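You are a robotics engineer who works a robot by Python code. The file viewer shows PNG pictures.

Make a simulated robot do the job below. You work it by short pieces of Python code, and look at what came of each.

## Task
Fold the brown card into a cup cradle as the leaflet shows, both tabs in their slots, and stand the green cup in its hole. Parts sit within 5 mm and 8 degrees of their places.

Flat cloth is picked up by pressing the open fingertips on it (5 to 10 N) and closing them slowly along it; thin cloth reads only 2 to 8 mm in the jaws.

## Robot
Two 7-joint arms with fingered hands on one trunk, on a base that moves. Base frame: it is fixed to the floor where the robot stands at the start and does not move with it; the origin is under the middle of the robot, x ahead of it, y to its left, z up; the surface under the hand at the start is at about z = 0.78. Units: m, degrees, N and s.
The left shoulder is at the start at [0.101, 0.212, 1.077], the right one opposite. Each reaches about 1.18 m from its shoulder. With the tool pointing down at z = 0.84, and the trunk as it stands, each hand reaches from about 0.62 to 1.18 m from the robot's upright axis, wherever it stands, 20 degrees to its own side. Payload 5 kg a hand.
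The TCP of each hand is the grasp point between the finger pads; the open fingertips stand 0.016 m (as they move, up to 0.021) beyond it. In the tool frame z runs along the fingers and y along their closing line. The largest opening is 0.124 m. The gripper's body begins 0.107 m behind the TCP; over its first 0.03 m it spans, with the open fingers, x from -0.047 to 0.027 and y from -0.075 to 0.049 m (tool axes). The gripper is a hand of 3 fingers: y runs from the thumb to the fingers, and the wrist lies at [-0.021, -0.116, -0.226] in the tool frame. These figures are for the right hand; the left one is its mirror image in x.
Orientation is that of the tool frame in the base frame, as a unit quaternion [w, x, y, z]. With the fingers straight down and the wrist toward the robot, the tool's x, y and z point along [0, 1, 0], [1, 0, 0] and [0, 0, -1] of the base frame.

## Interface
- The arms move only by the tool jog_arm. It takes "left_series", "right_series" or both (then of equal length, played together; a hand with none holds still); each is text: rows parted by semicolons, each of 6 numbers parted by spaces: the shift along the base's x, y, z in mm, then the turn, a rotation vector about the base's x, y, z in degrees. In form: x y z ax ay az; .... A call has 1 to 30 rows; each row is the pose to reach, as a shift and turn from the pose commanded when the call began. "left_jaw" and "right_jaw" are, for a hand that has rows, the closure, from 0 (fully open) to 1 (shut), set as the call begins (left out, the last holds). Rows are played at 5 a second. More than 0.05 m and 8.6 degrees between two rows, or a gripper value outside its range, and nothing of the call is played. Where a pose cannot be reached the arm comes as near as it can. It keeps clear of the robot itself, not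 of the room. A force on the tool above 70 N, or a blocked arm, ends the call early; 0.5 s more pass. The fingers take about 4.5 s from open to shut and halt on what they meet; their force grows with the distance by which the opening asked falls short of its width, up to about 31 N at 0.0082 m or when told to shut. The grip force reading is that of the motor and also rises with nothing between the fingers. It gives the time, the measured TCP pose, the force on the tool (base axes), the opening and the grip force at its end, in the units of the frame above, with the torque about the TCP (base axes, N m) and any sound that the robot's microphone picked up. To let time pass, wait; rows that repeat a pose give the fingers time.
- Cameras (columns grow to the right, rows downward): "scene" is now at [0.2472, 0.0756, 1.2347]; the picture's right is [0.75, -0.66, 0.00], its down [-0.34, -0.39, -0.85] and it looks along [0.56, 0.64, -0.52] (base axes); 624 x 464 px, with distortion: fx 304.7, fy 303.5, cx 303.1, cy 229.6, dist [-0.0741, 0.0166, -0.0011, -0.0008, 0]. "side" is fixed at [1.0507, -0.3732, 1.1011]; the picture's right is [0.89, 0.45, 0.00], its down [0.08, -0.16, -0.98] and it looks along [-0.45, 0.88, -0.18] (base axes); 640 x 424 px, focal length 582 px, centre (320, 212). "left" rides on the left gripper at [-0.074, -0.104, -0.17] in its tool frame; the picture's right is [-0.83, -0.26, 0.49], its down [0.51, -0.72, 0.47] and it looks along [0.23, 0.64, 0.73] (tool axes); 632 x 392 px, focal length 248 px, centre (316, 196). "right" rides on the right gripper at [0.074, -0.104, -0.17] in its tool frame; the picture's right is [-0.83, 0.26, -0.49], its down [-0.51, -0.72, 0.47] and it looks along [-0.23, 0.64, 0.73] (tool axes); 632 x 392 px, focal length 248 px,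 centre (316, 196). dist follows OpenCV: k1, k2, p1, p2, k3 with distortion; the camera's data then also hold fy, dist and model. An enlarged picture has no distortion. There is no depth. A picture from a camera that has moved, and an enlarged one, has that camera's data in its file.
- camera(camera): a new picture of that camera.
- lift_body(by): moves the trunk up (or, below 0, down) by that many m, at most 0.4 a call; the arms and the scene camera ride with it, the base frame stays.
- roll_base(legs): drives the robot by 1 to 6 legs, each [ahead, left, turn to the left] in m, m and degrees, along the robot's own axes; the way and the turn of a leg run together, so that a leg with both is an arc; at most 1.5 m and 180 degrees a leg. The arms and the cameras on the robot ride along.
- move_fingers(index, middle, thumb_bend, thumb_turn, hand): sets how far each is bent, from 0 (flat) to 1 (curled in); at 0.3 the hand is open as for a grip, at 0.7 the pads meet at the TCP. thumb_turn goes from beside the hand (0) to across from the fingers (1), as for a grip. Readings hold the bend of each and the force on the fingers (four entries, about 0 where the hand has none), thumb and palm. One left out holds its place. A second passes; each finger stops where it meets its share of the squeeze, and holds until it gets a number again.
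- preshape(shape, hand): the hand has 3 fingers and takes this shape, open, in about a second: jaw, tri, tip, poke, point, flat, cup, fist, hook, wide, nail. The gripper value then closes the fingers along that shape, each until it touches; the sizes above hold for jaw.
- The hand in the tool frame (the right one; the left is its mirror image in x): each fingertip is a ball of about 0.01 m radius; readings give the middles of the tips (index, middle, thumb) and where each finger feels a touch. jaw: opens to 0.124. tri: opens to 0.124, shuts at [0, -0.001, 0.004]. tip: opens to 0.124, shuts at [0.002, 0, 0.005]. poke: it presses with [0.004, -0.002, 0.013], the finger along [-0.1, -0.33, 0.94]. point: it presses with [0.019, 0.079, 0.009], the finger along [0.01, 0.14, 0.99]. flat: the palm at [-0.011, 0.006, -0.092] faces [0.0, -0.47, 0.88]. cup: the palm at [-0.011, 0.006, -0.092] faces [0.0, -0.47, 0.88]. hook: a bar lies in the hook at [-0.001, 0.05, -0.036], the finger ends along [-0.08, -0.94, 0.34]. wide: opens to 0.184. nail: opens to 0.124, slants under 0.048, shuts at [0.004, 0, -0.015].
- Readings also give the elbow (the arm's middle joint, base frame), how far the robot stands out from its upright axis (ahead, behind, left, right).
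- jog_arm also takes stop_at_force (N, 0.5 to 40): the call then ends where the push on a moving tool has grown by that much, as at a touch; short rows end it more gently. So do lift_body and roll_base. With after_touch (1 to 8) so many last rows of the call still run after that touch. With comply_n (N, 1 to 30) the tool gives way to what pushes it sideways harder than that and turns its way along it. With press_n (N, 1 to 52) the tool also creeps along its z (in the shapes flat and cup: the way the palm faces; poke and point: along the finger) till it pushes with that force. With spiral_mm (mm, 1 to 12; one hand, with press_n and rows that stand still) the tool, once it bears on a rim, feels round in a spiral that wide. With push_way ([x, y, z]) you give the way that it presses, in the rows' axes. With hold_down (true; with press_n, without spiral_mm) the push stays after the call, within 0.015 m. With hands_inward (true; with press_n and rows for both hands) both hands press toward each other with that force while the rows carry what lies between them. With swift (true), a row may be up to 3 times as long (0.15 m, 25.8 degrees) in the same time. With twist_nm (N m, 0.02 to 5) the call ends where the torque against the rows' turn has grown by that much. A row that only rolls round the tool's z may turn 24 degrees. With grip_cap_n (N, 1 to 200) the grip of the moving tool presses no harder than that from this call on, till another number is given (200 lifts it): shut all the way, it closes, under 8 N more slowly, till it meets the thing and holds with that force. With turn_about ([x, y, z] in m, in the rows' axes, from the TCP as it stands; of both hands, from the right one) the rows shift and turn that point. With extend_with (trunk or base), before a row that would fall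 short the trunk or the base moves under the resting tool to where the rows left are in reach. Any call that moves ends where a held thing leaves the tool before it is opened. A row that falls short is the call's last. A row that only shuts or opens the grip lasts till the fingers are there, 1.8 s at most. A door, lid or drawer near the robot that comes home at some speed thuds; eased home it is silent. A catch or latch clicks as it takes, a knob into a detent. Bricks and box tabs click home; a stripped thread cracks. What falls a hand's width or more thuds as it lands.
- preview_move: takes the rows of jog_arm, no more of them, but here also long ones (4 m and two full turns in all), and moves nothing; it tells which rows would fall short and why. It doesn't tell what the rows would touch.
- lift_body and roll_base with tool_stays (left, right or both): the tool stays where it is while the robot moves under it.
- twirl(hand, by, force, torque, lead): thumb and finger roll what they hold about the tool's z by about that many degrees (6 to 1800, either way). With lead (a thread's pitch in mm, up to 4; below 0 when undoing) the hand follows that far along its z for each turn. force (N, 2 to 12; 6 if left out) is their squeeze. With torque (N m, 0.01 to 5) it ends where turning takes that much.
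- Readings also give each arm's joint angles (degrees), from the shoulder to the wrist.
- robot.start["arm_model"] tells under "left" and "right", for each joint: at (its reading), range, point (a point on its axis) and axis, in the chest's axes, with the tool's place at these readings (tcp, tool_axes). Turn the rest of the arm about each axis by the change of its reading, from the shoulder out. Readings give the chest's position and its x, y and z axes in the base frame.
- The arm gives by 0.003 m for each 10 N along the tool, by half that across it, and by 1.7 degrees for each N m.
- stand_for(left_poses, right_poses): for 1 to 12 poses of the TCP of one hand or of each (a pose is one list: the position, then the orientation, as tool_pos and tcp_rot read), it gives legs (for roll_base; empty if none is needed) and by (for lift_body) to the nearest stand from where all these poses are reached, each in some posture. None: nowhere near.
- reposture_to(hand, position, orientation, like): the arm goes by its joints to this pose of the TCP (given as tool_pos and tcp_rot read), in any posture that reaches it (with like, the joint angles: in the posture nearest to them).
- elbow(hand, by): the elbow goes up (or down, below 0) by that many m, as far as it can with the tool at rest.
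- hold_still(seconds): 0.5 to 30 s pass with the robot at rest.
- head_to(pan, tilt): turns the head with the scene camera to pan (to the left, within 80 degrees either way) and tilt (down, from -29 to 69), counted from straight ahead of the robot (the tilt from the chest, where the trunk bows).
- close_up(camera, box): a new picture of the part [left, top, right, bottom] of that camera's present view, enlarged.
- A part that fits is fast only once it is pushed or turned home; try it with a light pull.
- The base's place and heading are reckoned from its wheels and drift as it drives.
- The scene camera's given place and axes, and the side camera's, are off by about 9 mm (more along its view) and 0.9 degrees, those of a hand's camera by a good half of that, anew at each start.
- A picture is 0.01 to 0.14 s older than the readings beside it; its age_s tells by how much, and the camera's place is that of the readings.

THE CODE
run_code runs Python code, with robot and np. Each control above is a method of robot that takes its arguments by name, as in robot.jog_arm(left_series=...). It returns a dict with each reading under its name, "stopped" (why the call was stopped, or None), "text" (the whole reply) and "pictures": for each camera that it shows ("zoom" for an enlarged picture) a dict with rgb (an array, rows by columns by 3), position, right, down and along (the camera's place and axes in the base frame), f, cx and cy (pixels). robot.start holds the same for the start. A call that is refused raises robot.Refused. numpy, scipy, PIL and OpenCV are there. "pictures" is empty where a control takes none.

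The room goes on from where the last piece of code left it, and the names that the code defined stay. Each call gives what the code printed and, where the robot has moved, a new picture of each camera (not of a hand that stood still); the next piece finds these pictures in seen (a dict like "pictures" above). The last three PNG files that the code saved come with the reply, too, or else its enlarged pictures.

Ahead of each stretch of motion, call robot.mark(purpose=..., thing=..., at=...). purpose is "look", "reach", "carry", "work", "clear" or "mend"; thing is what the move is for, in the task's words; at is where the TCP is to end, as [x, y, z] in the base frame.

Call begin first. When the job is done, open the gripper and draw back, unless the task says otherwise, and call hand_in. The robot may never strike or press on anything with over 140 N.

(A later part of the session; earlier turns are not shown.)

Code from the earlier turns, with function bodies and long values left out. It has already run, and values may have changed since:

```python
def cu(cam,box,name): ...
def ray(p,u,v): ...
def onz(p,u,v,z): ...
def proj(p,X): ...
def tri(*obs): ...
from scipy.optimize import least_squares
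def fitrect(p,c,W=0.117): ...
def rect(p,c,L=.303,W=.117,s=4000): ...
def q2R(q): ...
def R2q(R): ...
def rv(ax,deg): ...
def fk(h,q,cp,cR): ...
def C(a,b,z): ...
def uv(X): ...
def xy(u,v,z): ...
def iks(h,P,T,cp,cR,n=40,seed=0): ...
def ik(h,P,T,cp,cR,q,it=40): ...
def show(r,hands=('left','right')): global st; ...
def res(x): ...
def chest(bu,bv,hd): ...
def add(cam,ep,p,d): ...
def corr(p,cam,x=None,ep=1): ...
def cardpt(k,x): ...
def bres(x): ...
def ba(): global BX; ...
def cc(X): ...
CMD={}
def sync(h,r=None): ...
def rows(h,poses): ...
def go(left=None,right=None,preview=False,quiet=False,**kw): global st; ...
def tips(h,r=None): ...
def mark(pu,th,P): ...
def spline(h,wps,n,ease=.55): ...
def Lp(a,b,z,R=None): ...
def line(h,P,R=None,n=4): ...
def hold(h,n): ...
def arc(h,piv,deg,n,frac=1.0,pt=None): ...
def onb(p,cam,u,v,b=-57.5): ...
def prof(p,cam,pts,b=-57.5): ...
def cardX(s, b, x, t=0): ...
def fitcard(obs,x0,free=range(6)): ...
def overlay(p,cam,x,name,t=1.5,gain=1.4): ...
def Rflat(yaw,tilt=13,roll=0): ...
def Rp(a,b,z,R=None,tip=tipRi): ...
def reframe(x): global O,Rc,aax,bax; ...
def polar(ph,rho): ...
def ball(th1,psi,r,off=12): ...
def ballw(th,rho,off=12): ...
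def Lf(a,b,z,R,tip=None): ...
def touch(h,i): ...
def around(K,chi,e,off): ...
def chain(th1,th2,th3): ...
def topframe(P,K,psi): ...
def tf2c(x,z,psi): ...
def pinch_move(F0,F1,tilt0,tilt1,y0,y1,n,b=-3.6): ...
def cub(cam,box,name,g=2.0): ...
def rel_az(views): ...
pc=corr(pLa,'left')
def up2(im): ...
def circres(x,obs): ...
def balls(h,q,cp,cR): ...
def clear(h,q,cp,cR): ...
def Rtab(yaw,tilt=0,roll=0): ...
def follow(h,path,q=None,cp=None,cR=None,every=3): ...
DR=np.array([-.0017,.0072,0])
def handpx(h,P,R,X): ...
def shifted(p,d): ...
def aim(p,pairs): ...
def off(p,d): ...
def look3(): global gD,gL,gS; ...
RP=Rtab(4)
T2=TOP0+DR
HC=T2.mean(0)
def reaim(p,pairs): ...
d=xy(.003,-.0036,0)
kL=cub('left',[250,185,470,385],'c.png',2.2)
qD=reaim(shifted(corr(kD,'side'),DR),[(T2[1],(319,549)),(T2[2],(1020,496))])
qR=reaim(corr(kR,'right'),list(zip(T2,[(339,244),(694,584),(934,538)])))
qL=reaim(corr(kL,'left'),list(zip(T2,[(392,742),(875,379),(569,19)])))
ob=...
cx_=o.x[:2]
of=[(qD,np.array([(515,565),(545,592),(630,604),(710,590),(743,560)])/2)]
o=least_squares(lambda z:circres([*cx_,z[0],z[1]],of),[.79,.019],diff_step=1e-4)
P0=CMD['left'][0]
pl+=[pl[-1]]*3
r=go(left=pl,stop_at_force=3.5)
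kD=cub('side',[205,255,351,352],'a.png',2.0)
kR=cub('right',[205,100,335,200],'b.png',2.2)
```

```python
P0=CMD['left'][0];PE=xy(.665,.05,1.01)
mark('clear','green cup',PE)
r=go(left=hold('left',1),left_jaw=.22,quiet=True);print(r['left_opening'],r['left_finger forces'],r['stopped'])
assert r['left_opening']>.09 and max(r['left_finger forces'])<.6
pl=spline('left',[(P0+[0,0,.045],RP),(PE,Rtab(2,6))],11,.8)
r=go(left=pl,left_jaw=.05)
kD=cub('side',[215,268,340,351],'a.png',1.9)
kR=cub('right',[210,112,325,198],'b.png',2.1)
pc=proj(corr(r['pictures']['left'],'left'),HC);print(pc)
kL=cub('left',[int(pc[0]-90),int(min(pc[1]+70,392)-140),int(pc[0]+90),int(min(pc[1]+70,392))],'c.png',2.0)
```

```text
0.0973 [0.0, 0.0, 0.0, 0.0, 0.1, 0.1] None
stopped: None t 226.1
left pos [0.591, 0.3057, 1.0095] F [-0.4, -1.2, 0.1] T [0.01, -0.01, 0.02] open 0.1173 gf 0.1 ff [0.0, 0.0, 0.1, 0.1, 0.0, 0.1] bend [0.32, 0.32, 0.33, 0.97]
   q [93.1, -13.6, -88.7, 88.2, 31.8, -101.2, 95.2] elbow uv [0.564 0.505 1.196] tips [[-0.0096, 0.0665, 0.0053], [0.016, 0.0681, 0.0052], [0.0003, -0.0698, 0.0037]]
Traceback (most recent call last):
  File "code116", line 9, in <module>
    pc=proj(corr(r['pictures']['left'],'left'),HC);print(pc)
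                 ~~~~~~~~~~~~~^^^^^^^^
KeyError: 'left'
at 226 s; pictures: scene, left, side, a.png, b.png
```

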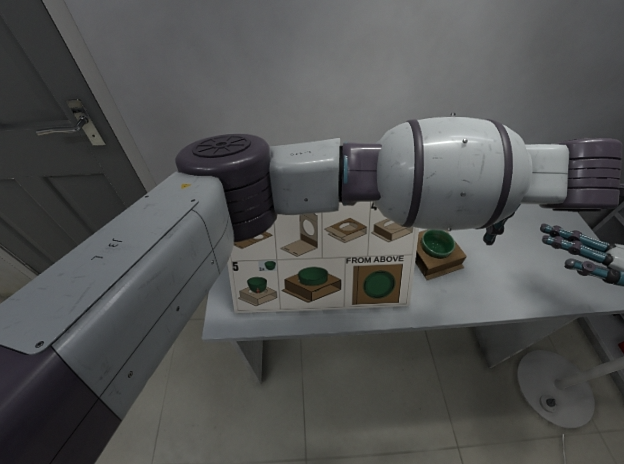

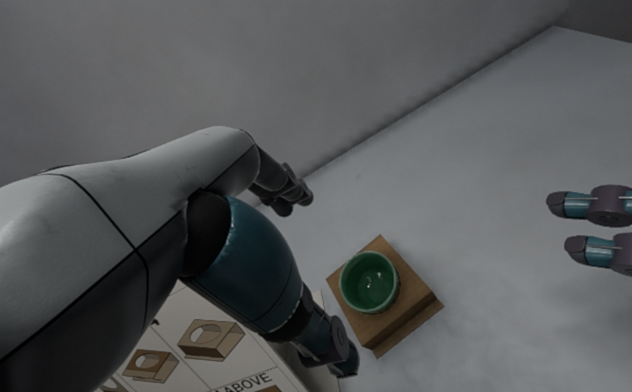

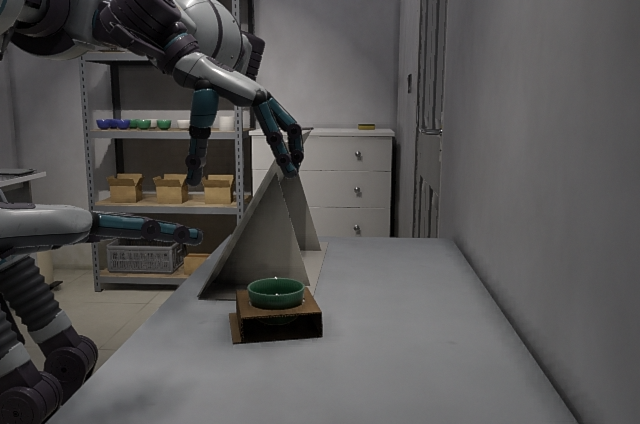

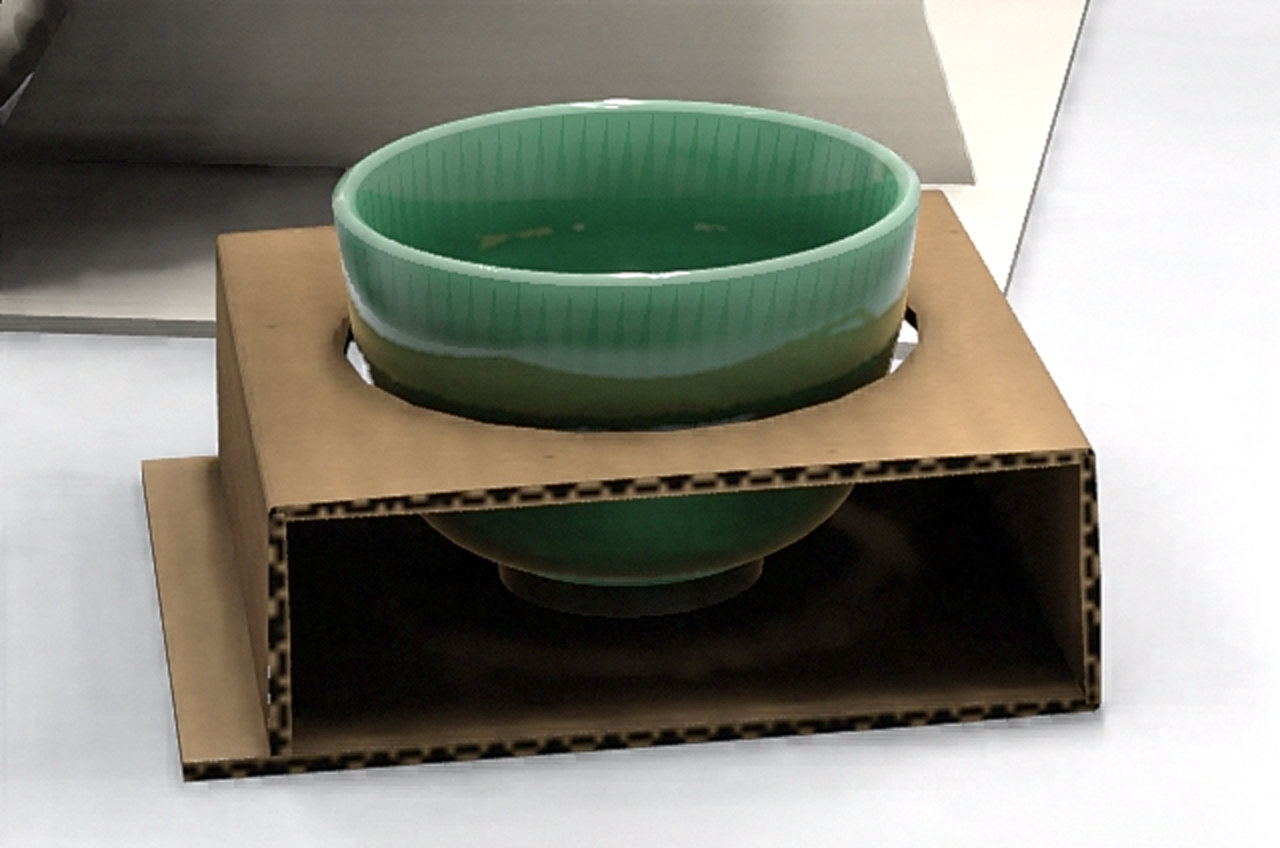

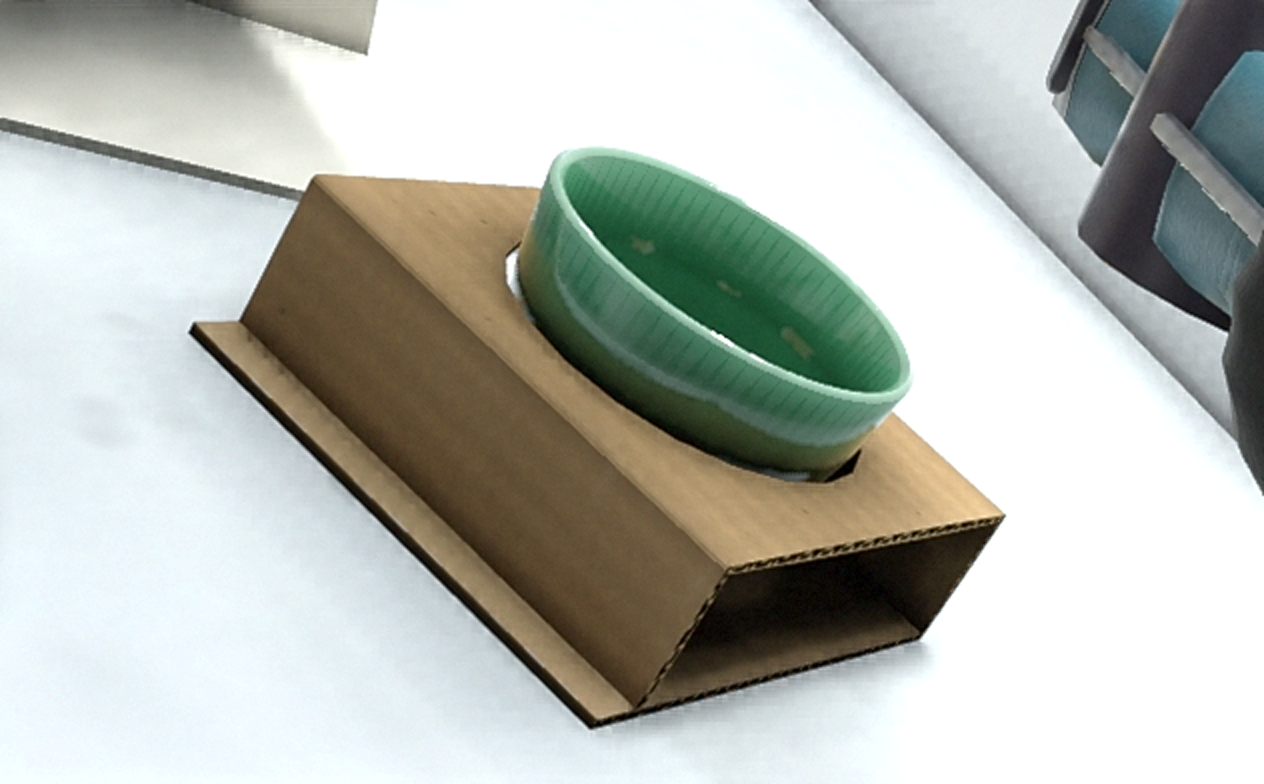

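```python
qD=reaim(shifted(corr(kD,'side'),DR),list(zip(T2,[(219,235),(272,508),(1092,447),(942,190)])))
qR=reaim(corr(kR,'right'),list(zip(T2,[(314,174),(728,569),(1006,515)])))
ob=[(qD,np.array([(331,205),(380,147),(500,111),(640,99),(780,112),(880,146),(921,190),(870,243),(750,277),(620,288),(450,267)])/2),
(qR,np.array([(548,180),(590,147),(700,178),(800,238),(880,312),(913,377),(880,403),(800,386),(680,320),(590,245)])/2)]
o=least_squares(circres,[*HC[:2],.84,.042],args=(ob,),diff_step=1e-4);print('rim - hole mm',(uv(o.x[:3]-HC)*1000).round(1),'r',o.x[3].round(4),'level-circle misfit mm',np.abs(o.fun).max().round(1))
Q=[tri((qD,a[0]/2,a[1]/2),(qR,b[0]/2,b[1]/2))[0] for a,b in [((271,756),(637,710)),((272,508),(728,569)),((1095,448),(1006,515)),((1101,709),(922,638))]]
for i in range(4):
    a,b=Q[i-1]-Q[i],Q[(i+1)%4]-Q[i];print('corner deg',round(np.degrees(np.arccos(a@b/np.linalg.norm(a)/np.linalg.norm(b))),1))
cub('left',[290,225,480,365],'a.png',2.0);cub('scene',[225,200,485,320],'b.png',1.5);
```

```text
reaim [ 0.1  1.7  0.7 -2.9  2.1  0.3] 1.0
reaim [-0.2  3.1  0.8 -1.3  0.4  0.8] 0.9
rim - hole mm [-0.5  0.2 21.9] r 0.0419 level-circle misfit mm 0.7
corner deg 89.6
corner deg 91.8
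corner deg 91.1
corner deg 87.4
at 226 s; pictures: a.png, b.png
```

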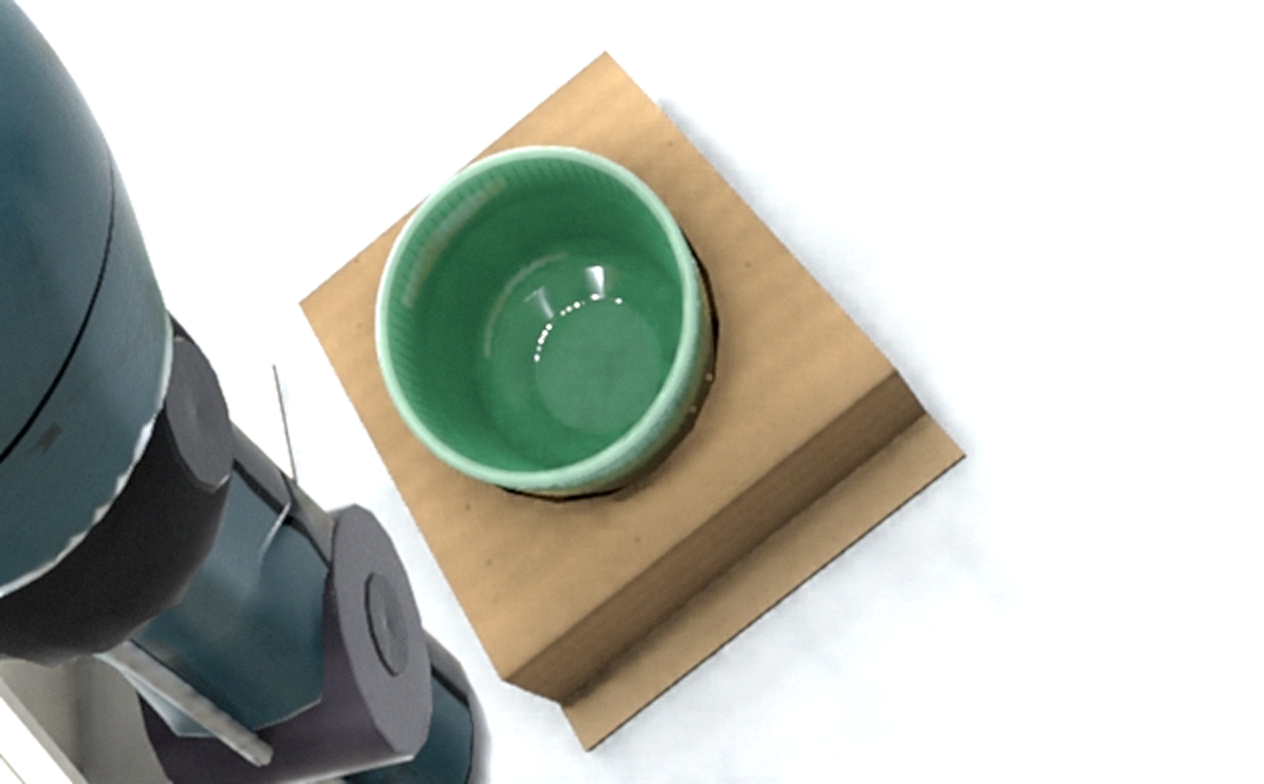

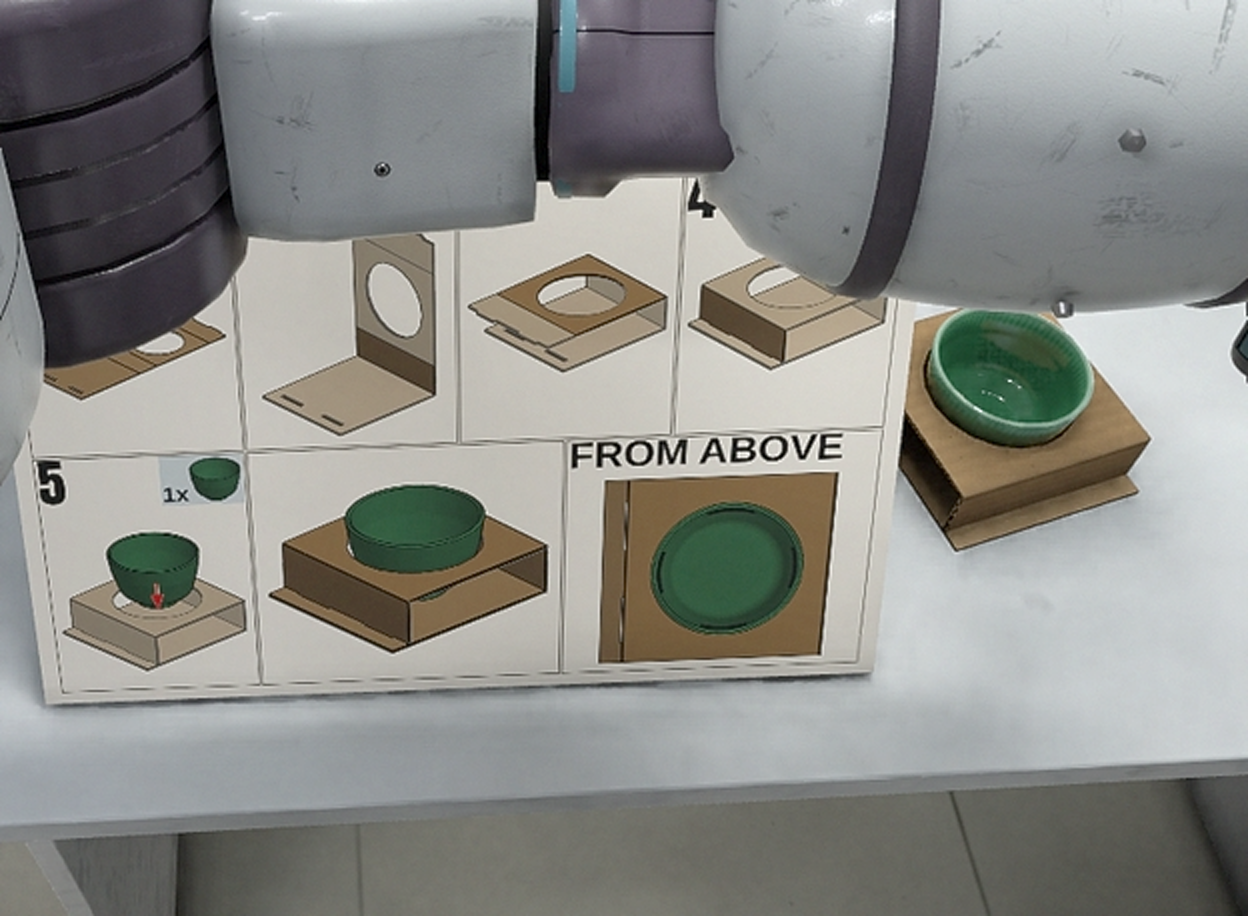

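Request:
hand_in()

```text
Handed in.
```

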